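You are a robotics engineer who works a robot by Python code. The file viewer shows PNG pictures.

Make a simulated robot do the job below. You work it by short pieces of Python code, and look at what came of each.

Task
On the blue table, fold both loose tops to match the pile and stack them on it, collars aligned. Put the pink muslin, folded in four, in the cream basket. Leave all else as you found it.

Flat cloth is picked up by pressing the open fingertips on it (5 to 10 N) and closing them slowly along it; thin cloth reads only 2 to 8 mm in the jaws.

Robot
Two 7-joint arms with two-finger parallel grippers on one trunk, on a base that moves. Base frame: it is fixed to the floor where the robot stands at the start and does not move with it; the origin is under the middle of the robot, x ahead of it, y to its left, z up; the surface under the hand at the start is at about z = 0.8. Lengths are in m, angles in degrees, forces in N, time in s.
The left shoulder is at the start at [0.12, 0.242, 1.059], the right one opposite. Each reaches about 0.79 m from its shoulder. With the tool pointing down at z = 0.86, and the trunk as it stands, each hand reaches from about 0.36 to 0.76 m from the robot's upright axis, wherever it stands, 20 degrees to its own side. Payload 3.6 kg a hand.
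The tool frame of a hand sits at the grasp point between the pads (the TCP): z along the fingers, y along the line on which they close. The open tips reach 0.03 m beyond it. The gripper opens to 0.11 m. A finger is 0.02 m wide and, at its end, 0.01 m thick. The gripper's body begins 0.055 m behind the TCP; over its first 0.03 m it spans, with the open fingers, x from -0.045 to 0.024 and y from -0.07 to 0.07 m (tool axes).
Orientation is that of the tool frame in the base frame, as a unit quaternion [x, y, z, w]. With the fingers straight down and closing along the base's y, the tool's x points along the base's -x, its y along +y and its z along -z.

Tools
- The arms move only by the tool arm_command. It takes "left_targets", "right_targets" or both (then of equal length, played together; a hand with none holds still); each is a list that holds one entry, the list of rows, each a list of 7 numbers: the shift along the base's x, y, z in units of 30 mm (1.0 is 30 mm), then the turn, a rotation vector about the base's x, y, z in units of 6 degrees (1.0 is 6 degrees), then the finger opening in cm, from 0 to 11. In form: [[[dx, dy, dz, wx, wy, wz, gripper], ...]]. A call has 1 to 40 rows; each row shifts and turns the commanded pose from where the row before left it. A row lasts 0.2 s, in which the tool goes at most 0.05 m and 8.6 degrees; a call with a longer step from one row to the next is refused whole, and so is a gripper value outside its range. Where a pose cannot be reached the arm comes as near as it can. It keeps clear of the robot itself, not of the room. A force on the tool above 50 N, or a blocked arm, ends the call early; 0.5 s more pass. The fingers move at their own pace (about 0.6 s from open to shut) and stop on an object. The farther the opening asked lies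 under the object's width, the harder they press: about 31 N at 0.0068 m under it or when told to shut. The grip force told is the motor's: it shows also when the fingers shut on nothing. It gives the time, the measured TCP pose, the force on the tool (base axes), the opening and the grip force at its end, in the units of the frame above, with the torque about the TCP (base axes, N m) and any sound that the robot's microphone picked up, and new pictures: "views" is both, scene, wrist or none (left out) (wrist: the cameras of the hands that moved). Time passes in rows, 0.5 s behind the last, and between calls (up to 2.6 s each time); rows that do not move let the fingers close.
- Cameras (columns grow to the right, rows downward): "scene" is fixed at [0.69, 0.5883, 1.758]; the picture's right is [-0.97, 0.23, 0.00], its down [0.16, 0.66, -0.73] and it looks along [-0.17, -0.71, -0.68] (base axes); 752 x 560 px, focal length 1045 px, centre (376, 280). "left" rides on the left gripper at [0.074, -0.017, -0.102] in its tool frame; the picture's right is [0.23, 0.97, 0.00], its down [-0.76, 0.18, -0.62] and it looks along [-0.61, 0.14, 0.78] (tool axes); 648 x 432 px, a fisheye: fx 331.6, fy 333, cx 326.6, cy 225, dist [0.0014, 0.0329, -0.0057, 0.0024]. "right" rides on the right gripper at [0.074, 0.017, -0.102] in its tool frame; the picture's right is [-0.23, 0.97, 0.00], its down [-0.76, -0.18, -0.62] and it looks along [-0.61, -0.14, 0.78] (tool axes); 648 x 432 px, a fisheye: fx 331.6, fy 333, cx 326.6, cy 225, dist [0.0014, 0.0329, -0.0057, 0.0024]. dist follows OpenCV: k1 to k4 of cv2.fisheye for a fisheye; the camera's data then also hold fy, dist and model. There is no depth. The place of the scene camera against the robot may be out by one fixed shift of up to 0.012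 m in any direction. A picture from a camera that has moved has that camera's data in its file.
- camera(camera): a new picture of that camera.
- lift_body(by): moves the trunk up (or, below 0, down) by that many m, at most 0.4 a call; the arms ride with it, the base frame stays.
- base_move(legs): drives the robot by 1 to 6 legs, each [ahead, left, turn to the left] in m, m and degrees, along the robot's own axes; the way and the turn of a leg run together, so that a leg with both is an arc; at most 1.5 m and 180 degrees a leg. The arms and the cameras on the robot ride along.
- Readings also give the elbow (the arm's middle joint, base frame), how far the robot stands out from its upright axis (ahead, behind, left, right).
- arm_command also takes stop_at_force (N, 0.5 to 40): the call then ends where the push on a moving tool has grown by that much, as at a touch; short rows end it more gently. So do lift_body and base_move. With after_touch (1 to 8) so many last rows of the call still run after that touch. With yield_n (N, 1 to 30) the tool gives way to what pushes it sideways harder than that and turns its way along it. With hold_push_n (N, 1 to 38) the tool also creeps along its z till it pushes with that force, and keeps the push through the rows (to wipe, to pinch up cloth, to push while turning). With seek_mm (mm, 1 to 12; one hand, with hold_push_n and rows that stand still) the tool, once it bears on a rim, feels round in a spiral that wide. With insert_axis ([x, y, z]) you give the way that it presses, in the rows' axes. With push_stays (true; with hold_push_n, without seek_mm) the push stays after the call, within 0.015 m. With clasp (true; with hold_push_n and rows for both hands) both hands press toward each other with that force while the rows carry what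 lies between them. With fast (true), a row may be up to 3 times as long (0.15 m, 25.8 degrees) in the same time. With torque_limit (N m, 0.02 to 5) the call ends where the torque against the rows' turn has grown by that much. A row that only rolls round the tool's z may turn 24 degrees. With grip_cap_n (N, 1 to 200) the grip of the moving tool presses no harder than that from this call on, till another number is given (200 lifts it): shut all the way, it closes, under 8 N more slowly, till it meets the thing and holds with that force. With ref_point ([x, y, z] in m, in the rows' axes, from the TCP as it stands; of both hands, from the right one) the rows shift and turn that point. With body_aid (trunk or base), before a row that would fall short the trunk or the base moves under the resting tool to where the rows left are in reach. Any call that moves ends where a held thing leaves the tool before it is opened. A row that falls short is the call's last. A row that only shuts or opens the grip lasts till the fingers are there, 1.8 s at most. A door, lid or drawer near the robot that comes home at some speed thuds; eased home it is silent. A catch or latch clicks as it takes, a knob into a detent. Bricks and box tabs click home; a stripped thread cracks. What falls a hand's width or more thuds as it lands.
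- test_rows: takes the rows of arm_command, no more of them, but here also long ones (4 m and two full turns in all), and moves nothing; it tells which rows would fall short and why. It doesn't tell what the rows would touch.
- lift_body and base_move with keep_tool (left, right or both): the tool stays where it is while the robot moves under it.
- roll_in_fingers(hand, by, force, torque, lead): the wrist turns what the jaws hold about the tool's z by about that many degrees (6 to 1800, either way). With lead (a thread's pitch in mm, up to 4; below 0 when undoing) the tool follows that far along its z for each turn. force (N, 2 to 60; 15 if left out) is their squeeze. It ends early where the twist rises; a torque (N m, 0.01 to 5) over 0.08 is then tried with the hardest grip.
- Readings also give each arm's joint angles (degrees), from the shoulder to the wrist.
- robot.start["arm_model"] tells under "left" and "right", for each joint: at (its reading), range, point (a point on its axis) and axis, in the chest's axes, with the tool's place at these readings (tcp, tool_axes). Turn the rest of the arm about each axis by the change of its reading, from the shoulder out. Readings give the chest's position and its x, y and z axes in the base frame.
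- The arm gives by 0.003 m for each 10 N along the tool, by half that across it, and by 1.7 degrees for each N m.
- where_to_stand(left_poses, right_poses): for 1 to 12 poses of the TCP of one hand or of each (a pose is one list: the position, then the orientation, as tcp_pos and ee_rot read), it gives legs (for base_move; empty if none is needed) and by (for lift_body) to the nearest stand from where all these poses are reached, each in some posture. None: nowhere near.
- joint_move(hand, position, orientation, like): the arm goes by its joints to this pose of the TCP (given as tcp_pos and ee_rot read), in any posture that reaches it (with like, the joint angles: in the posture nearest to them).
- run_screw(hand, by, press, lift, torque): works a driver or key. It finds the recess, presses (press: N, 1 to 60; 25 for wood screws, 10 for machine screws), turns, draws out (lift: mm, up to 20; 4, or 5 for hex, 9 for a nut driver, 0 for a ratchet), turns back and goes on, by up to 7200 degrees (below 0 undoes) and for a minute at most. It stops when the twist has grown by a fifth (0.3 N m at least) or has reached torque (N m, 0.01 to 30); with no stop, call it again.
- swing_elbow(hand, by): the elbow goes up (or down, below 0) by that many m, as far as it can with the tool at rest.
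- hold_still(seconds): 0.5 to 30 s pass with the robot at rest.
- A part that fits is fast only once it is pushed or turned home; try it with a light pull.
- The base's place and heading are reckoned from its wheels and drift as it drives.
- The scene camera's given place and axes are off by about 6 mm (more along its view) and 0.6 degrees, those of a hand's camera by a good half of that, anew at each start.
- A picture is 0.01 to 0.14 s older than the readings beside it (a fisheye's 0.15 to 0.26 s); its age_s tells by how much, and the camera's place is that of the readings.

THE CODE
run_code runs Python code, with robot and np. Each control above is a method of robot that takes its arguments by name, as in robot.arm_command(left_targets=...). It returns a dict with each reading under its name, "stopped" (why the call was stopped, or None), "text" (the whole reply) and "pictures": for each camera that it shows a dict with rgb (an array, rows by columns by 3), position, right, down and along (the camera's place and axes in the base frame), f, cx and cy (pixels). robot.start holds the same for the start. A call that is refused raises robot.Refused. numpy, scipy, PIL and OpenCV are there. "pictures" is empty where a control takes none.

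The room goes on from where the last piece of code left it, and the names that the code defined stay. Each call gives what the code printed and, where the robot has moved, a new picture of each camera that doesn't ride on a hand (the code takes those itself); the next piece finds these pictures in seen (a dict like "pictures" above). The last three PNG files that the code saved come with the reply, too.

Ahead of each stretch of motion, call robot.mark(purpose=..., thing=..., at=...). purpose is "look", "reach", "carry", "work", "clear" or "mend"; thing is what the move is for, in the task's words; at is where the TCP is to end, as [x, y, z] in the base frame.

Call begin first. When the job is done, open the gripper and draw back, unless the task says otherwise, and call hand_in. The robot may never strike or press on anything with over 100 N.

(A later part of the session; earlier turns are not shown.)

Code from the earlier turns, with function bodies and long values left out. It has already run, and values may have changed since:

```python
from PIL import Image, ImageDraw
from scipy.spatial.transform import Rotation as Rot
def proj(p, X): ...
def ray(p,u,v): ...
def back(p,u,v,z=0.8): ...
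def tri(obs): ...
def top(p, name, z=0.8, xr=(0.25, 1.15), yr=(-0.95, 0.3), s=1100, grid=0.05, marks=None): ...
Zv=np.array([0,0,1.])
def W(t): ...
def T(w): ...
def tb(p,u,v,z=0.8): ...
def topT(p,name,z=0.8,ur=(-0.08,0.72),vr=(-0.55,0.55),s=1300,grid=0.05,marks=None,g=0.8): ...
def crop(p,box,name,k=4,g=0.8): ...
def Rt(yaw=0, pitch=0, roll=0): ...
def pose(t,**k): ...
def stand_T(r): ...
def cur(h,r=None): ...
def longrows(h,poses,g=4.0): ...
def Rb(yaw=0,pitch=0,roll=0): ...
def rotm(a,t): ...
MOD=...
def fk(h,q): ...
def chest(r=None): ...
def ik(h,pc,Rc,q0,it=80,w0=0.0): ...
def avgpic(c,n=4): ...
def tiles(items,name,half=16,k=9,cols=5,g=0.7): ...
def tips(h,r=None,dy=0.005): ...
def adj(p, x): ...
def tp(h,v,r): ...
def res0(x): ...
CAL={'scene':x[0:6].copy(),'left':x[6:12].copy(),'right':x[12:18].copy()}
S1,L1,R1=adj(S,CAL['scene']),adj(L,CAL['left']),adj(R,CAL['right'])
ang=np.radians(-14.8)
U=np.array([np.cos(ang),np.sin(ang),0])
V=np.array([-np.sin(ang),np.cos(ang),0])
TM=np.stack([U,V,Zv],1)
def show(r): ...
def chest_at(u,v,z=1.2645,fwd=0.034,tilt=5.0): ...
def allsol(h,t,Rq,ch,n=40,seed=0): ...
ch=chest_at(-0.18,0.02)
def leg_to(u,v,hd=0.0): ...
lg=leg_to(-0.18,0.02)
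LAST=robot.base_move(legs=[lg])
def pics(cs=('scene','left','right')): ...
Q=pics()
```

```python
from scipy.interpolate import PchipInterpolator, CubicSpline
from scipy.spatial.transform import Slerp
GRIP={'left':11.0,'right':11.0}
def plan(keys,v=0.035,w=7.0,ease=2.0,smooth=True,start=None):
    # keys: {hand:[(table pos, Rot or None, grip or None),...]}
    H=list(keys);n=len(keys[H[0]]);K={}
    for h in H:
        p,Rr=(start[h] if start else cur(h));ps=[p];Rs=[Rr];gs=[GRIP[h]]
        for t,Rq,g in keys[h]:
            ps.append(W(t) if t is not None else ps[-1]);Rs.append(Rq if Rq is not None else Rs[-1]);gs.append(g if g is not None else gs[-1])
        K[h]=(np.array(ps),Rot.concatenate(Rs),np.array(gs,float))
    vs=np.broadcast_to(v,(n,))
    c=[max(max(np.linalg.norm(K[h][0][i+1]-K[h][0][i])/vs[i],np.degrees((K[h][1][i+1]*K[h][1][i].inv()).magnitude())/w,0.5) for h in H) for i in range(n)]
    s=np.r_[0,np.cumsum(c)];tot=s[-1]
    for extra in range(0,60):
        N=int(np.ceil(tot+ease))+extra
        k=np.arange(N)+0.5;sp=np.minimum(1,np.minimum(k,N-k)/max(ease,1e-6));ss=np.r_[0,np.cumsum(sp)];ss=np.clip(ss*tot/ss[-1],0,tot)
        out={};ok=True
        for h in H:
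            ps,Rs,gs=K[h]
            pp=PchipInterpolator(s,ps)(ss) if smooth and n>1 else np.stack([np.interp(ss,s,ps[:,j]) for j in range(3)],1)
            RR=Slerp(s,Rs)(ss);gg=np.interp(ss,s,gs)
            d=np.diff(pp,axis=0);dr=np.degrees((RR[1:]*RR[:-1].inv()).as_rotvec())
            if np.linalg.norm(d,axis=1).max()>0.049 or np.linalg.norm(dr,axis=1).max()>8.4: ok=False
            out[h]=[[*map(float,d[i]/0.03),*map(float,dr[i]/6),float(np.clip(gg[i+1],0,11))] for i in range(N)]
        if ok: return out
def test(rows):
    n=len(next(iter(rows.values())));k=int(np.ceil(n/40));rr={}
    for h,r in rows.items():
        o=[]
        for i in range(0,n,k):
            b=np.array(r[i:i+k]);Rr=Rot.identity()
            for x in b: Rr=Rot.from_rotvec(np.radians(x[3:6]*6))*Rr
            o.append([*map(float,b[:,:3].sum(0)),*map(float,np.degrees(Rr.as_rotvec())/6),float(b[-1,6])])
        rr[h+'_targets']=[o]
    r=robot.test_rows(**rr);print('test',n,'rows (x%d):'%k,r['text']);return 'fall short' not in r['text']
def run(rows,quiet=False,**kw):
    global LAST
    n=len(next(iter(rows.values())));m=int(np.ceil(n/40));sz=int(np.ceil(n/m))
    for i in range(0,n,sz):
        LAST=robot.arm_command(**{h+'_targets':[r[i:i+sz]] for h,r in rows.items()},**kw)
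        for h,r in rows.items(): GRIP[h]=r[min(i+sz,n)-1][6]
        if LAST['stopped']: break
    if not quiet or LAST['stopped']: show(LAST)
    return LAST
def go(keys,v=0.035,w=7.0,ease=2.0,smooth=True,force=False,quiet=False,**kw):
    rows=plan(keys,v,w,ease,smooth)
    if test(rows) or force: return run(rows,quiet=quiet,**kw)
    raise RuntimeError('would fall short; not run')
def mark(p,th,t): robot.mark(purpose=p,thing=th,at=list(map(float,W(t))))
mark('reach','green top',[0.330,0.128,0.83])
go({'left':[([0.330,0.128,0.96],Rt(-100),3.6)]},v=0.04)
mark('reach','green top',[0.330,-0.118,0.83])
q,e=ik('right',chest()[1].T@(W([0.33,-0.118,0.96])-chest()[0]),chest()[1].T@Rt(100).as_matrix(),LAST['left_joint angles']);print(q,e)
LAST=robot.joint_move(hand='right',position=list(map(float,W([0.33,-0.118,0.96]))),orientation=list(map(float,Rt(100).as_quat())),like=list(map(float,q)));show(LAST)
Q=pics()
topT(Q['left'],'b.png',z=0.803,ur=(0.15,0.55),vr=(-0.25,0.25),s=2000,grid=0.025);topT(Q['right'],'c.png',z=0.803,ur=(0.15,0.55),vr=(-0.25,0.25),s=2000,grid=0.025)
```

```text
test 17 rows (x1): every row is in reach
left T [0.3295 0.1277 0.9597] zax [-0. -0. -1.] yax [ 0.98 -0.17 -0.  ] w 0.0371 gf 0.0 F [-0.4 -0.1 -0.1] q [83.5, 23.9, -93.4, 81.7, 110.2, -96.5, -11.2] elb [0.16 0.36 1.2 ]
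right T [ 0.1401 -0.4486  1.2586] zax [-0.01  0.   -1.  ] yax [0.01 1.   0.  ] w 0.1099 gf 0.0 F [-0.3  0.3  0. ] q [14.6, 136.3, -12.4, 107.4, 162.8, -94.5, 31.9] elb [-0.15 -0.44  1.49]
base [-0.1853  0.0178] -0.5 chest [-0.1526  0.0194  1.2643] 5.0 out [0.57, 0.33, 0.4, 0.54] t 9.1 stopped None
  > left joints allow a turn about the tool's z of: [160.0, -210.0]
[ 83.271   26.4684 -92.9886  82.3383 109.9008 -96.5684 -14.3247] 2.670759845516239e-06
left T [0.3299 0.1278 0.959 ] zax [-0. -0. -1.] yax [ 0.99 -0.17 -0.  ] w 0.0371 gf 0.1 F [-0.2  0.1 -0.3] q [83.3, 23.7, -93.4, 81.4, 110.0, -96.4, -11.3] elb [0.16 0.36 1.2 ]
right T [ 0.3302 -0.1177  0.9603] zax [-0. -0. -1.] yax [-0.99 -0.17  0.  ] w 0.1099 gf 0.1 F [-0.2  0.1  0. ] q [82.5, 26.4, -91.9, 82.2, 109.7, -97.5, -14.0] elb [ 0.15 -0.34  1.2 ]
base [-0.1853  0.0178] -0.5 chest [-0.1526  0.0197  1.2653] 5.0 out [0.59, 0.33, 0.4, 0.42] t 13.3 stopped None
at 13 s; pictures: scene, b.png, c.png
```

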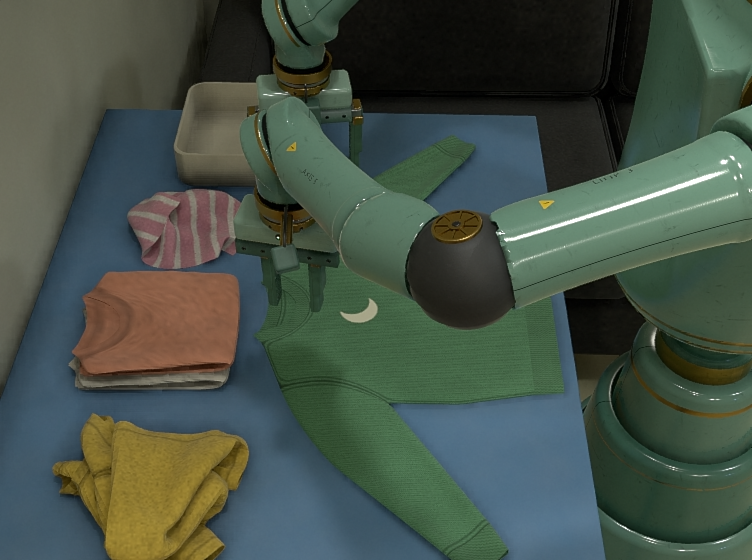

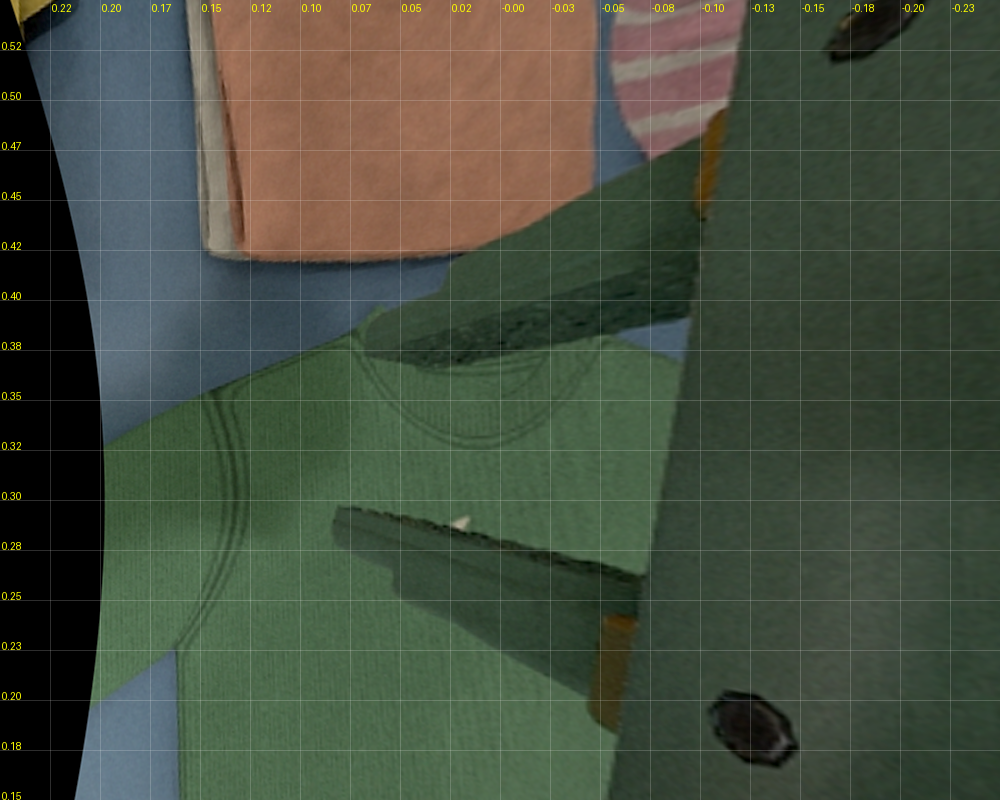

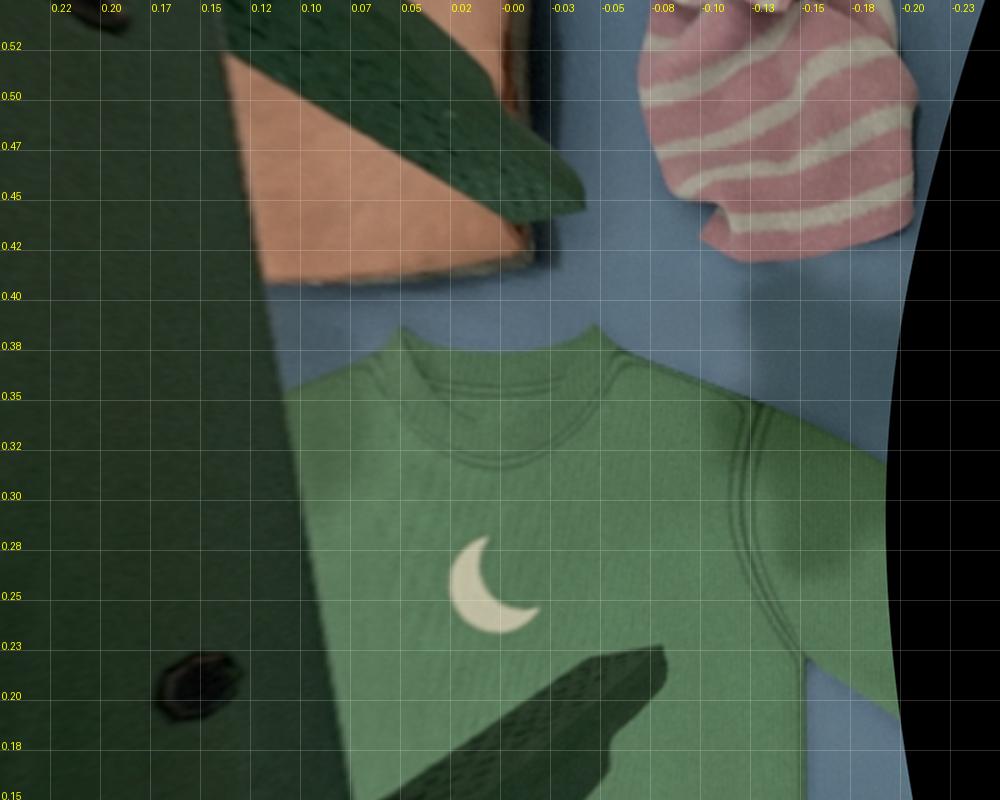

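```python
go({'left':[([0.337,0.134,0.86],Rt(-75),3.6),([0.337,0.134,0.839],None,3.6)],'right':[([0.331,-0.119,0.86],Rt(75),3.6),([0.331,-0.119,0.839],None,3.6)]},v=0.025,quiet=True)
def still(hs,gs): return {h:[[0,0,0,0,0,0,float(g)] for g in gs] for h in hs}
run(still(['left','right'],[3.6]*5),hold_push_n=7)
Q=pics(('left','right'))
def side(name,ims,k=1.1,g=0.75):
    I=np.concatenate([np.clip(255*(p['rgb'][::-1,::-1]/255.)**g,0,255).astype(np.uint8) for p in ims],1)
    I=Image.fromarray(I);I.resize((int(I.width*k),int(I.height*k)),Image.BICUBIC).save(name)
side('a.png',[Q['left'],Q['right']])
```

```text
test 7 rows (x1): every row is in reach
left T [0.3359 0.134  0.8305] zax [-0.  0. -1.] yax [ 0.97  0.26 -0.  ] w 0.0339 gf 0.3 F [-0.9  1.   7.7] q [70.1, 16.8, -95.1, 62.7, 96.9, -81.6, -1.2] elb [0.15 0.32 1.13]
right T [ 0.3302 -0.1192  0.8287] zax [-0. -0. -1.] yax [-0.97  0.26  0.  ] w 0.0351 gf 0.0 F [-0.5 -0.3  7.7] q [69.2, 19.6, -93.8, 65.2, 95.6, -81.8, -2.5] elb [ 0.14 -0.3   1.13]
base [-0.1853  0.0178] -0.5 chest [-0.1541  0.0197  1.2654] 4.9 out [0.58, 0.33, 0.37, 0.39] t 17.2 stopped None
  > left joints allow a turn about the tool's z of: [170.0, -170.0]
  > right joints allow a turn about the tool's z of: [170.0, -170.0]
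at 17 s; pictures: scene, a.png
```

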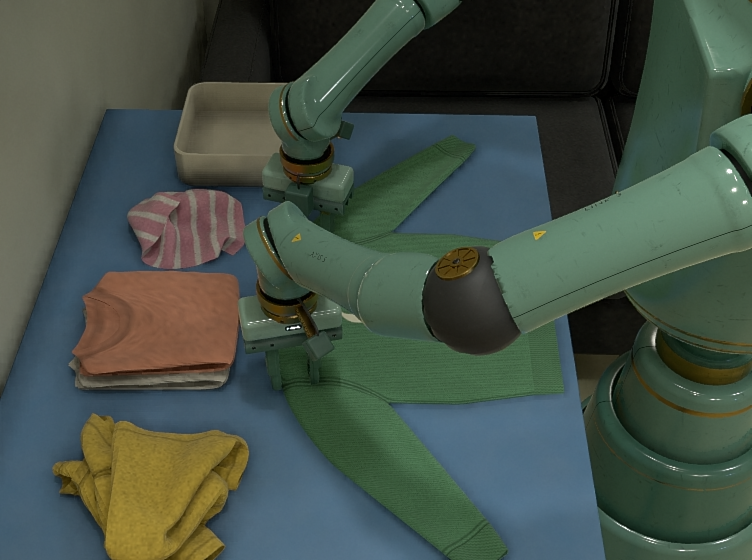

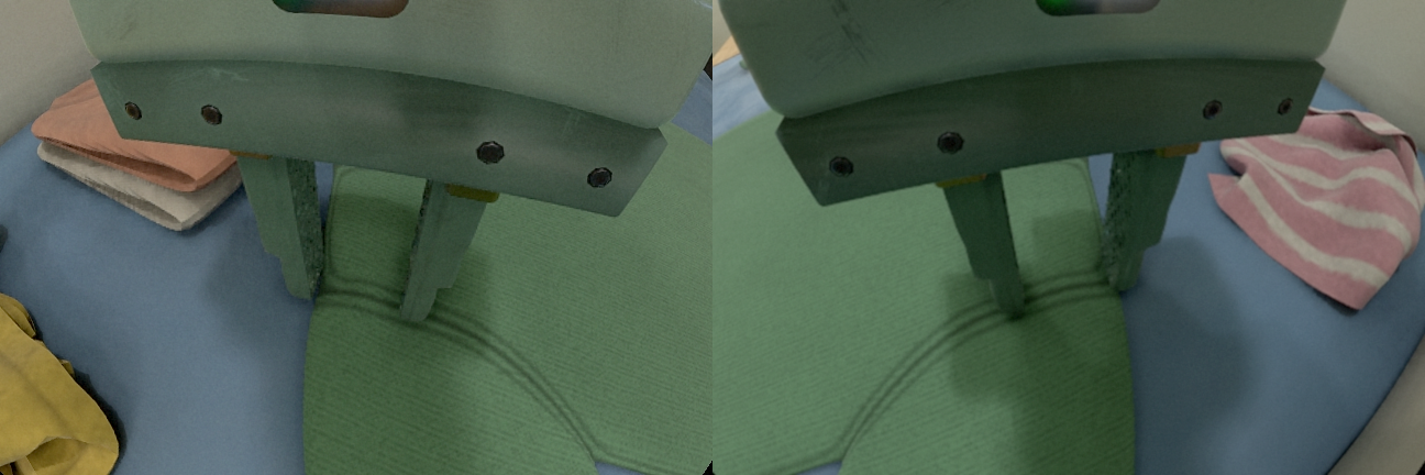

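```python
mark('work','green top',[0.336,0.134,0.83])
run(still(['left','right'],[3.1,2.6,2.1,1.6,1.1,0.5,0,0]),hold_push_n=7)
Q=pics(('left','right'))
side('a.png',[Q['left'],Q['right']])
```

```text
left T [0.3362 0.1337 0.8307] zax [ 0.   -0.01 -1.  ] yax [ 0.97  0.26 -0.  ] w 0.0035 gf 31.1 F [-0.8 -0.6  8. ] q [70.0, 17.1, -94.8, 63.1, 96.6, -81.2, -1.2] elb [0.15 0.32 1.13]
right T [ 0.3297 -0.1189  0.8288] zax [ 0.  0. -1.] yax [-0.97  0.25 -0.  ] w 0.0038 gf 30.6 F [-1.2  0.5  6.9] q [69.1, 19.9, -93.6, 65.7, 95.3, -81.6, -2.5] elb [ 0.14 -0.3   1.13]
base [-0.1853  0.0178] -0.6 chest [-0.1541  0.0196  1.2653] 4.9 out [0.58, 0.33, 0.37, 0.39] t 20.5 stopped None
  > left joints allow a turn about the tool's z of: [170.0, -170.0]
  > right joints allow a turn about the tool's z of: [170.0, -170.0]
at 21 s; pictures: scene, a.png
```

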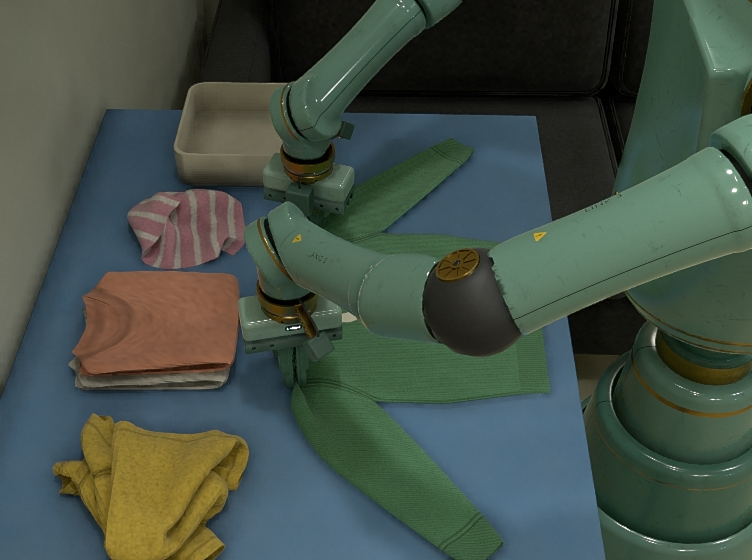

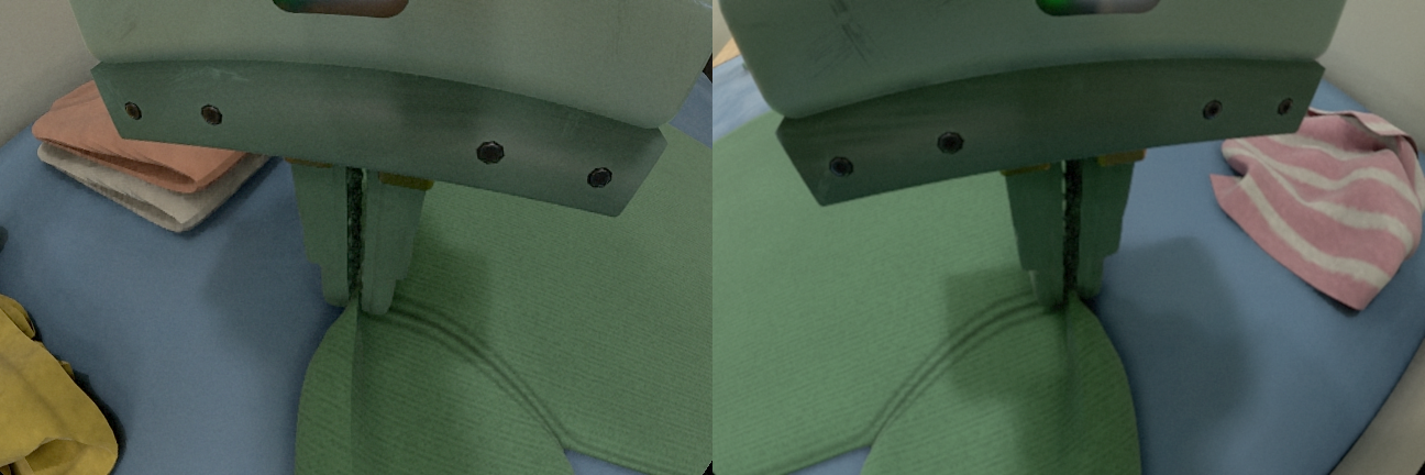

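```python
mark('carry','green top',[0.378,0.18,1.18])
go({'left':[([0.325,0.138,0.92],Rt(-85),0),([0.34,0.165,1.08],Rt(-95),0),([0.378,0.182,1.18],Rt(-100),0)],
    'right':[([0.321,-0.115,0.92],Rt(85),0),([0.335,-0.089,1.08],Rt(95),0),([0.372,-0.073,1.18],Rt(100),0)]},v=0.028)
Q=pics()
side('a.png',[Q['left'],Q['right']])
crop(Q['scene'],(120,0,560,460),'b.png',2)
```

```text
test 15 rows (x1): every row is in reach
left T [0.3783 0.1821 1.1774] zax [ 0.01  0.01 -1.  ] yax [ 0.98 -0.17  0.  ] w 0.0035 gf 30.6 F [-0.3 -1.2 -0.5] q [105.5, 25.3, -88.2, 70.3, 139.2, -123.1, -11.2] elb [0.16 0.37 1.32]
right T [ 0.3729 -0.0732  1.1772] zax [-0.  0. -1.] yax [-0.99 -0.17  0.  ] w 0.0035 gf 31.0 F [-0.3  1.5 -0.5] q [105.1, 14.1, -87.3, 64.1, 139.3, -122.7, -6.8] elb [ 0.17 -0.27  1.32]
base [-0.1853  0.0178] -0.5 chest [-0.1527  0.0197  1.2655] 5.0 out [0.62, 0.33, 0.41, 0.36] t 24.8 stopped None
  > left joints allow a turn about the tool's z of: [190.0, -210.0]
  > right joints allow a turn about the tool's z of: [200.0, -190.0]
at 27 s; pictures: scene, a.png, b.png
```

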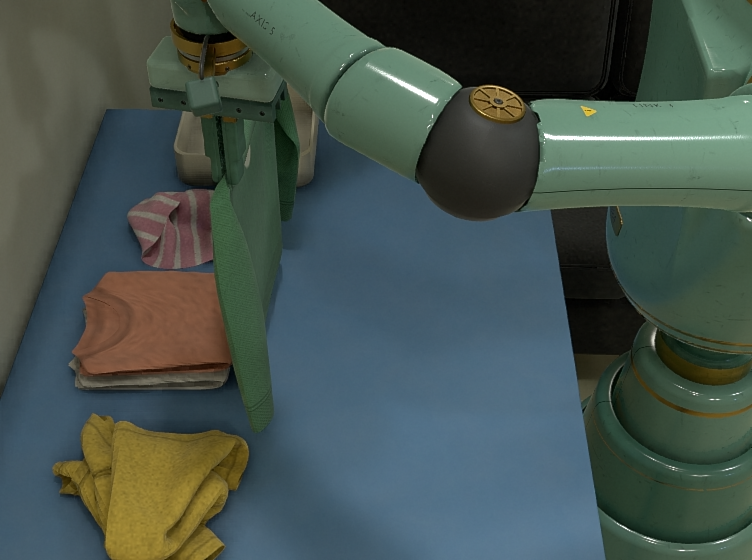

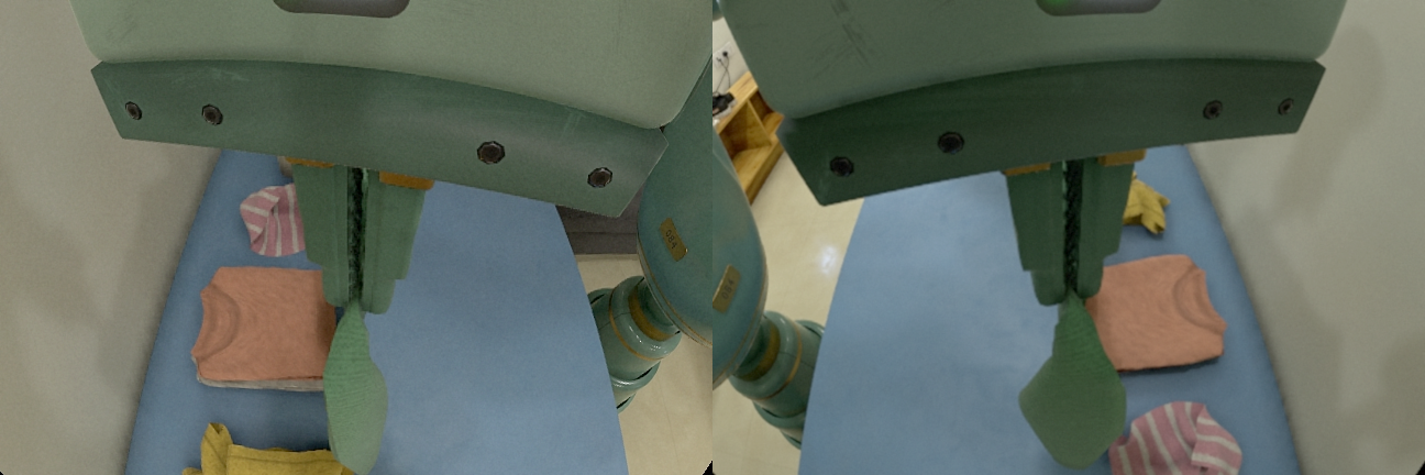

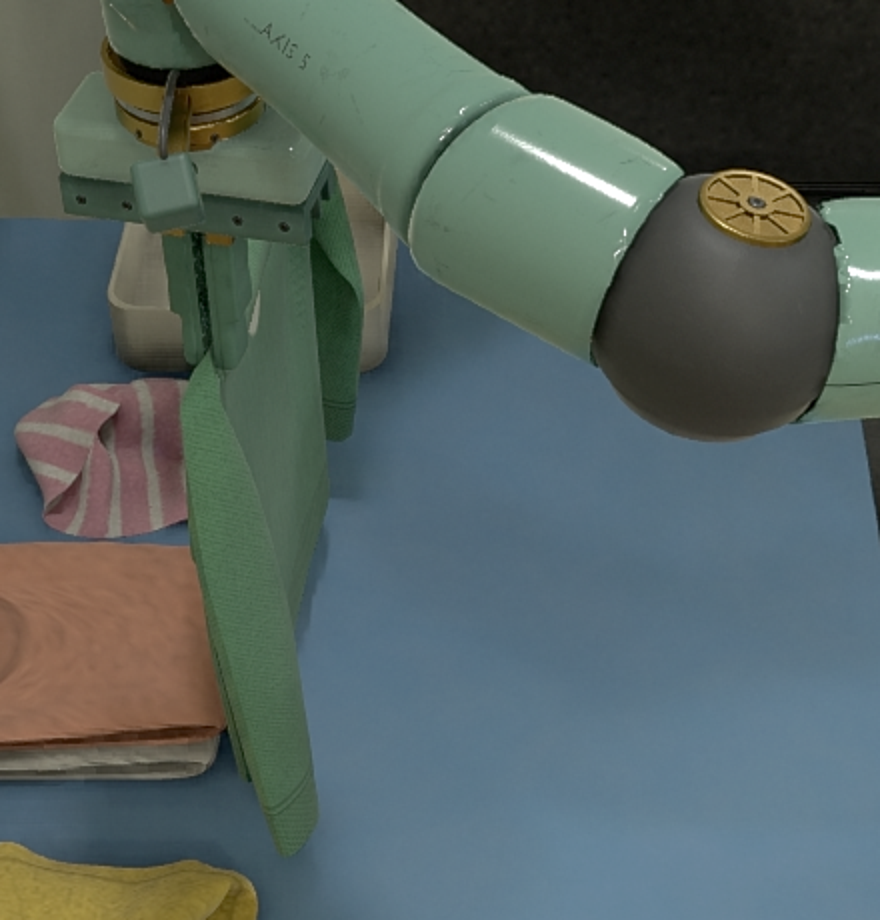

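```python
Sx=Q['scene']
for z in (0.8,0.82,0.84): print(z,tb(Sx,284,250,z),tb(Sx,241,390,z),tb(Sx,264,428,z),tb(Sx,290,220,z))
mark('work','green top',[0.058,0.182,0.836])
rows=plan({'left':[([0.358,0.182,1.14],Rt(-98),0),([0.20,0.182,0.985],Rt(-95),0),([0.085,0.182,0.87],Rt(-92),0),([0.058,0.182,0.836],Rt(-90),0)],
    'right':[([0.352,-0.073,1.14],Rt(98),0),([0.194,-0.073,0.985],Rt(95),0),([0.079,-0.073,0.87],Rt(92),0),([0.052,-0.073,0.835],Rt(90),0)]},v=0.022)
if test(rows):
    run(rows)
    Q=pics()
    side('a.png',[Q['left'],Q['right']])
    topT(Q['scene'],'b.png',z=0.803)
```

```text
0.8 [ 0.3739 -0.1161  0.8   ] [0.4032 0.1348 0.8   ] [0.3699 0.1913 0.8   ] [ 0.371  -0.1795  0.8   ]
0.82 [ 0.3707 -0.094   0.82  ] [0.3995 0.1517 0.82  ] [0.3668 0.2069 0.82  ] [ 0.3679 -0.1561  0.82  ]
0.84 [ 0.3676 -0.072   0.84  ] [0.3958 0.1685 0.84  ] [0.3638 0.2226 0.84  ] [ 0.3649 -0.1327  0.84  ]
test 24 rows (x1): every row is in reach
left T [0.0576 0.1814 0.8375] zax [ 0. -0. -1.] yax [ 1.   -0.01  0.  ] w 0.0035 gf 31.3 F [-0.  -1.1  1.5] q [59.3, 44.4, -107.6, 128.9, 69.1, -91.3, 31.8] elb [0.06 0.46 1.12]
right T [ 0.0522 -0.0729  0.8359] zax [ 0. -0. -1.] yax [-1.   -0.01 -0.  ] w 0.0038 gf 30.8 F [0.  1.5 3.4] q [63.4, 27.8, -111.7, 123.1, 73.8, -94.0, 42.9] elb [ 0.1  -0.35  1.1 ]
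base [-0.1853  0.0178] -0.5 chest [-0.1532  0.0196  1.2656] 5.0 out [0.37, 0.33, 0.51, 0.43] t 32.0 stopped None
  > left joints allow a turn about the tool's z of: [220.0, -150.0]
  > right joints allow a turn about the tool's z of: [140.0, -230.0]
at 32 s; pictures: scene, a.png, b.png
```

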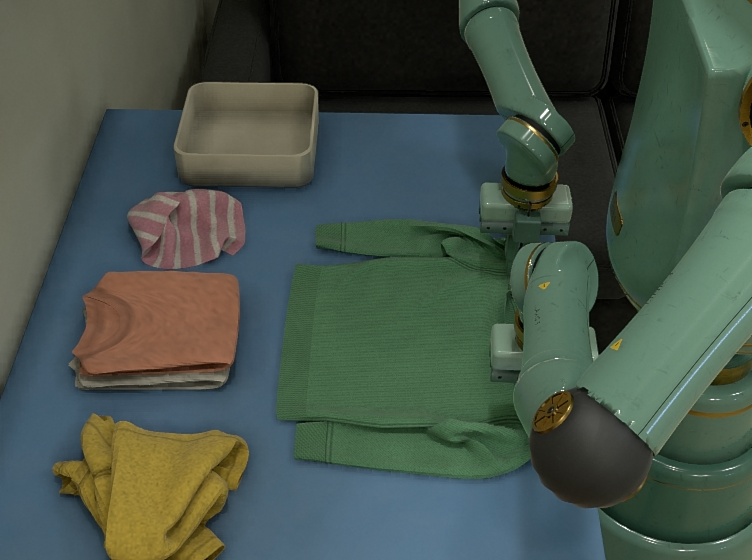

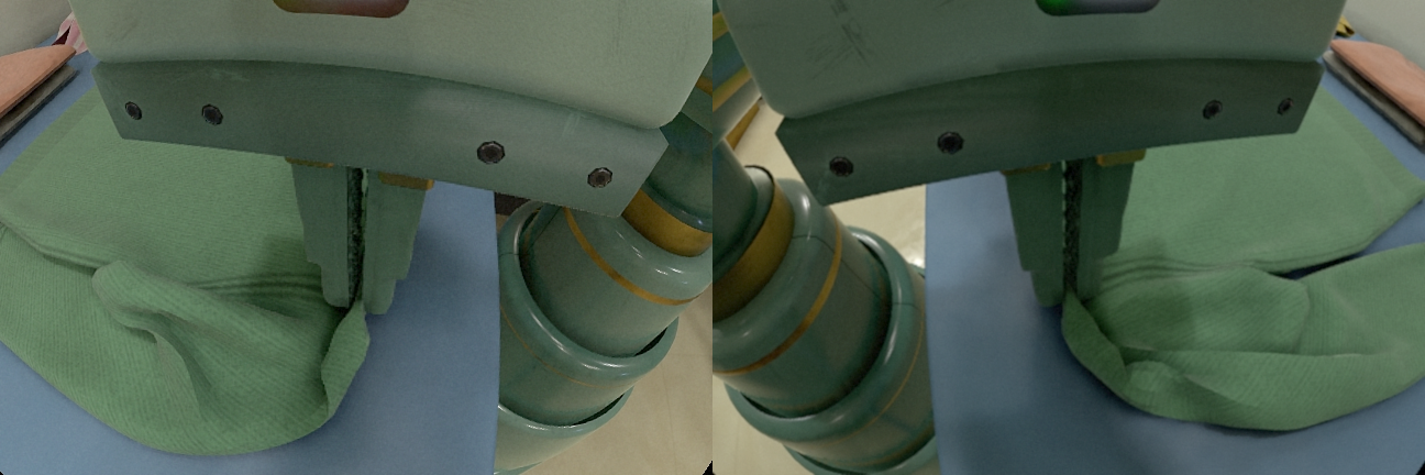

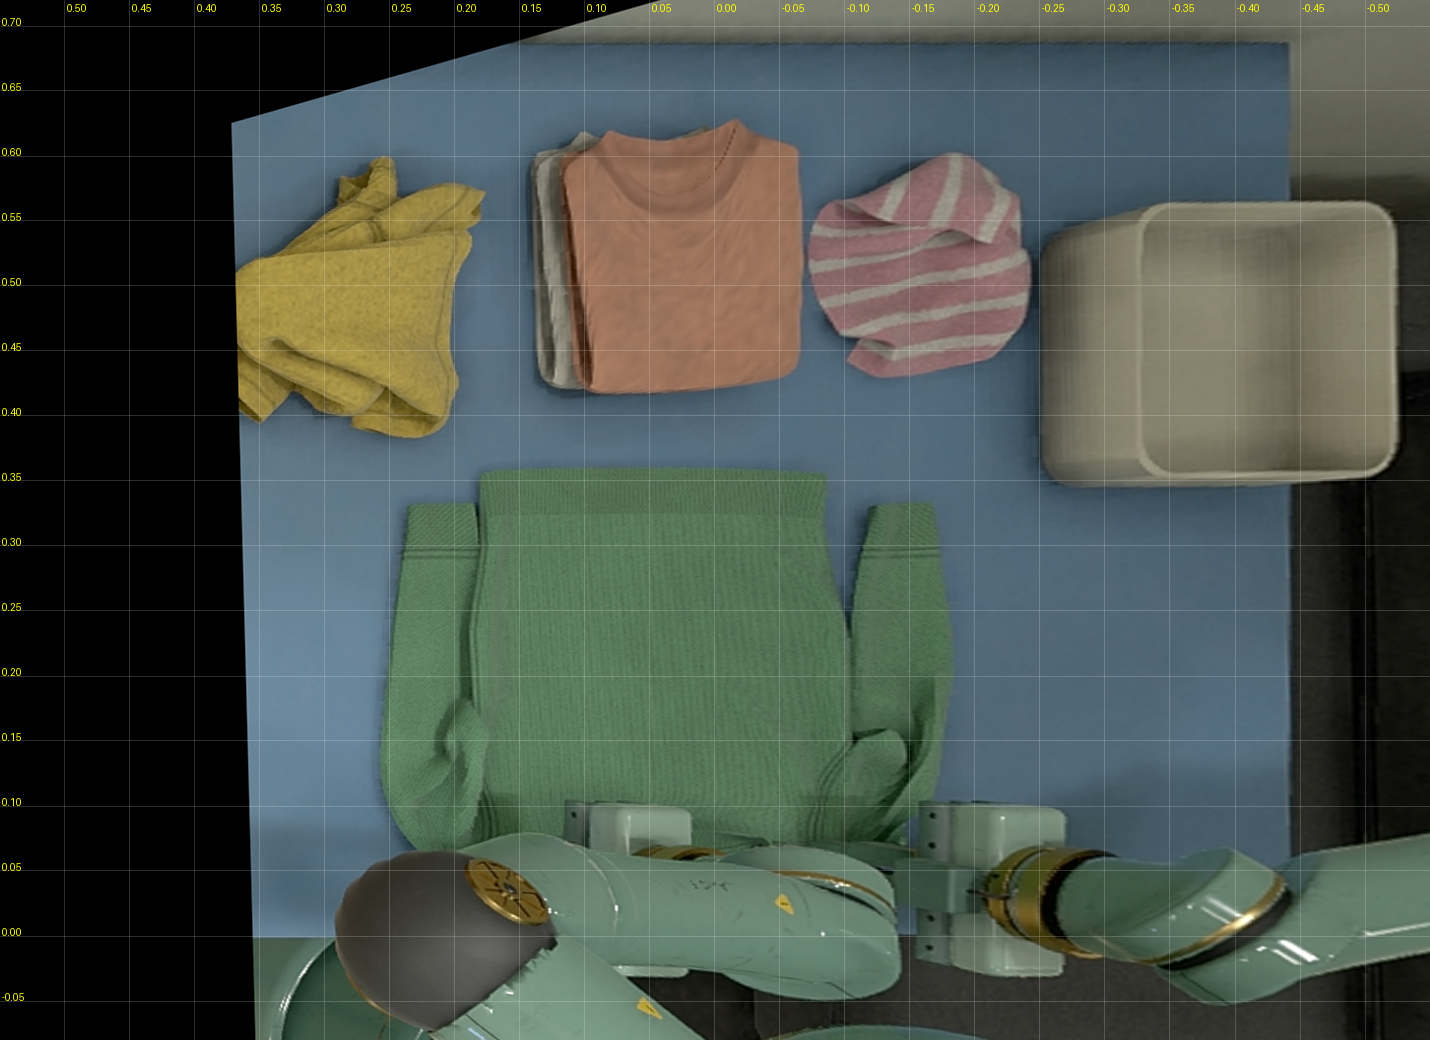

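```python
mark('clear','green top',[0.045,0.182,0.88])
r1=plan({'left':[([0.047,0.182,0.843],None,2.4),([0.043,0.182,0.885],None,3.0)],'right':[([0.042,-0.073,0.842],None,2.4),([0.038,-0.073,0.885],None,3.0)]},v=[0.005,0.02],ease=0.5)
test(r1);run(r1,quiet=True)
mark('reach','green top',[0.32,0.19,0.83])
go({'left':[([0.08,0.19,0.96],Rt(-70),4),([0.27,0.20,1.02],Rt(0),5)],'right':[([0.06,-0.05,0.96],Rt(80),4),([0.09,0.04,1.02],Rt(60),4)]},v=0.04,w=8)
Q=pics()
side('a.png',[Q['left'],Q['right']])
kw=dict(z=0.805,ur=(-0.05,0.45),vr=(-0.25,0.35),s=1200)
def multi(name,ps,**kw):
    ims=[np.array(topT(p,None,**kw)) for p in ps];Image.fromarray(np.concatenate(ims,1)).save(name)
multi('b.png',[Q['left'],Q['right']],**kw)
topT(Q['scene'],'c.png',z=0.805,ur=(-0.05,0.45),vr=(-0.25,0.35),s=2000)
```

```text
test 6 rows (x1): every row is in reach
test 14 rows (x1): every row is in reach
left T [0.2705 0.1991 1.0193] zax [-0.01 -0.   -1.  ] yax [ 0.  1. -0.] w 0.0505 gf 0.0 F [-0.1  0.1  0.2] q [92.8, 41.8, -96.7, 105.6, 117.1, -99.3, 95.0] elb [0.12 0.45 1.25]
right T [0.0902 0.0402 1.0197] zax [-0. -0. -1.] yax [-0.86  0.5  -0.  ] w 0.0406 gf 0.0 F [-0.4  0.1  0.1] q [92.9, 6.7, -98.6, 120.2, 115.0, -100.6, 84.8] elb [ 0.18 -0.23  1.25]
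base [-0.1853  0.0178] -0.5 chest [-0.1523  0.0197  1.2634] 5.0 out [0.51, 0.33, 0.49, 0.32] t 38.0 stopped None
  > left joints allow a turn about the tool's z of: [300.0, -100.0]
  > right joints allow a turn about the tool's z of: [10.0, -280.0]
at 38 s; pictures: scene, a.png, b.png, c.png
```

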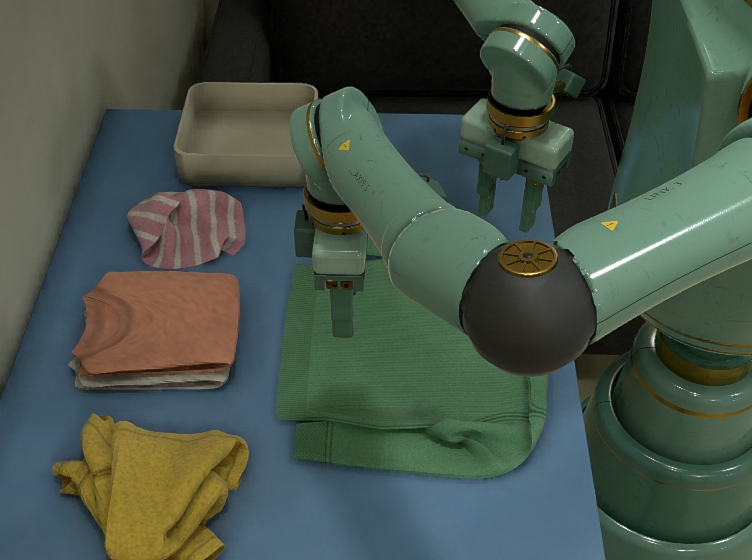

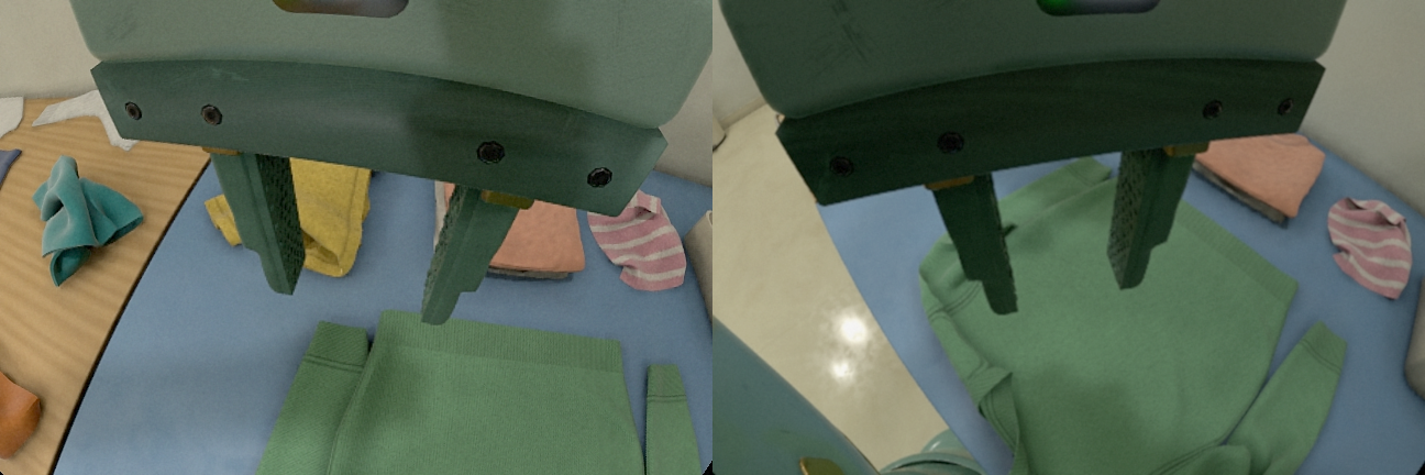

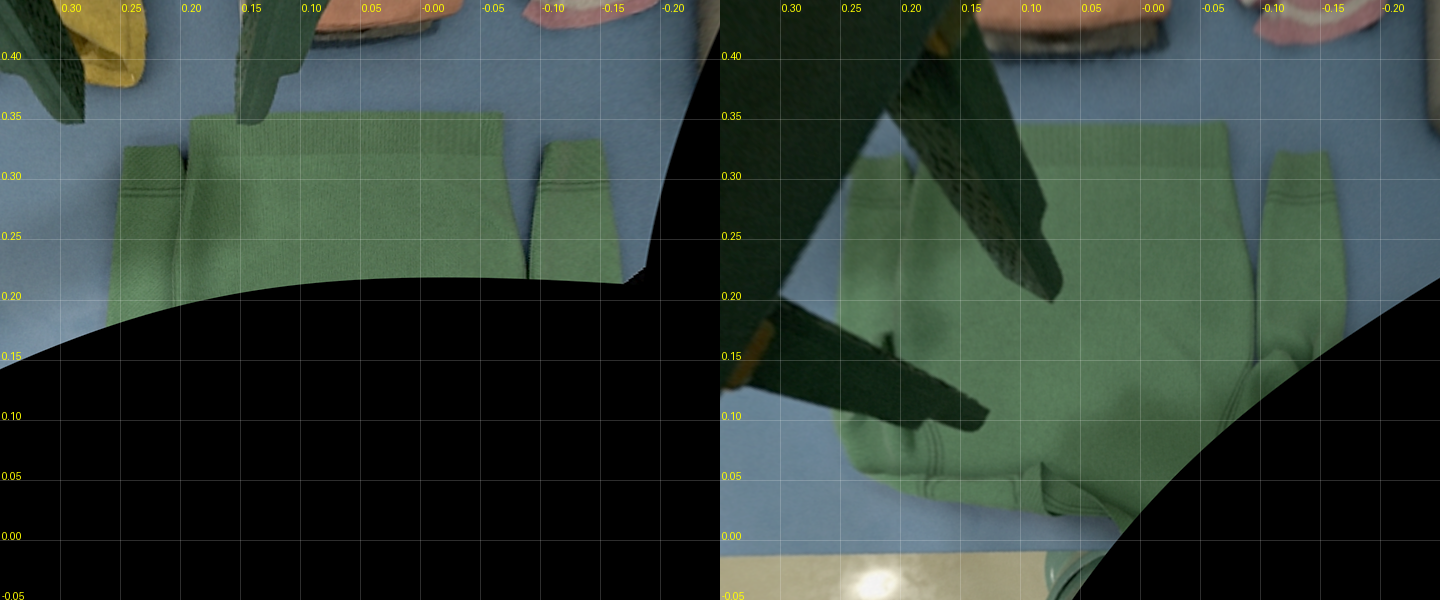

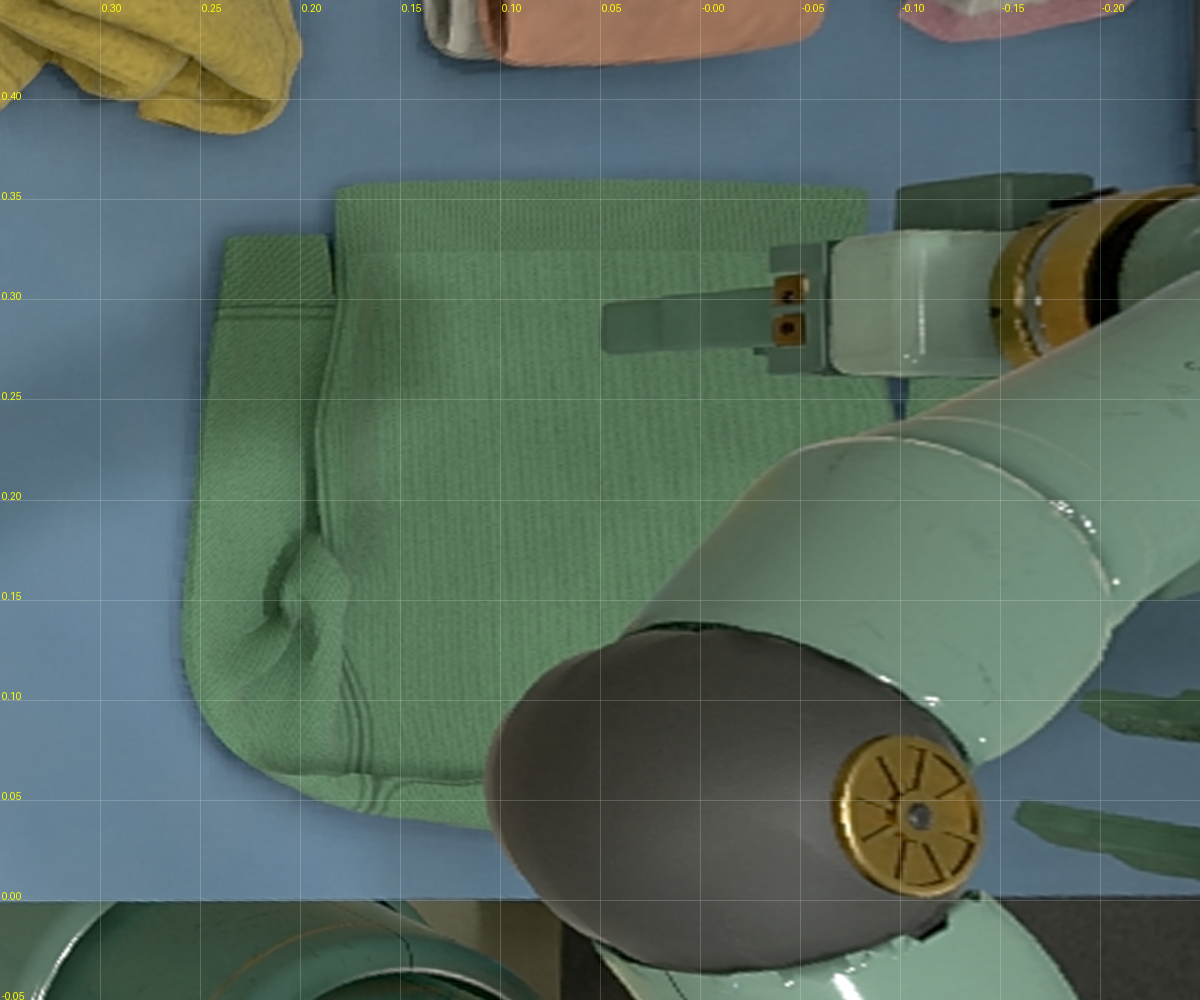

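```python
Rr_=adj(avgpic('right'),CAL['right'])
I=crop(Rr_,(300,0,500,260),'a.png',5);I.rotate(180).save('a.png')
crop(Q['scene'],(400,340,580,490),'b.png',6)
topT(Rr_,'c.png',z=0.805,ur=(-0.03,0.2),vr=(-0.1,0.28),s=3200,grid=0.025)
```

```text
at 38 s; pictures: a.png, b.png, c.png
```

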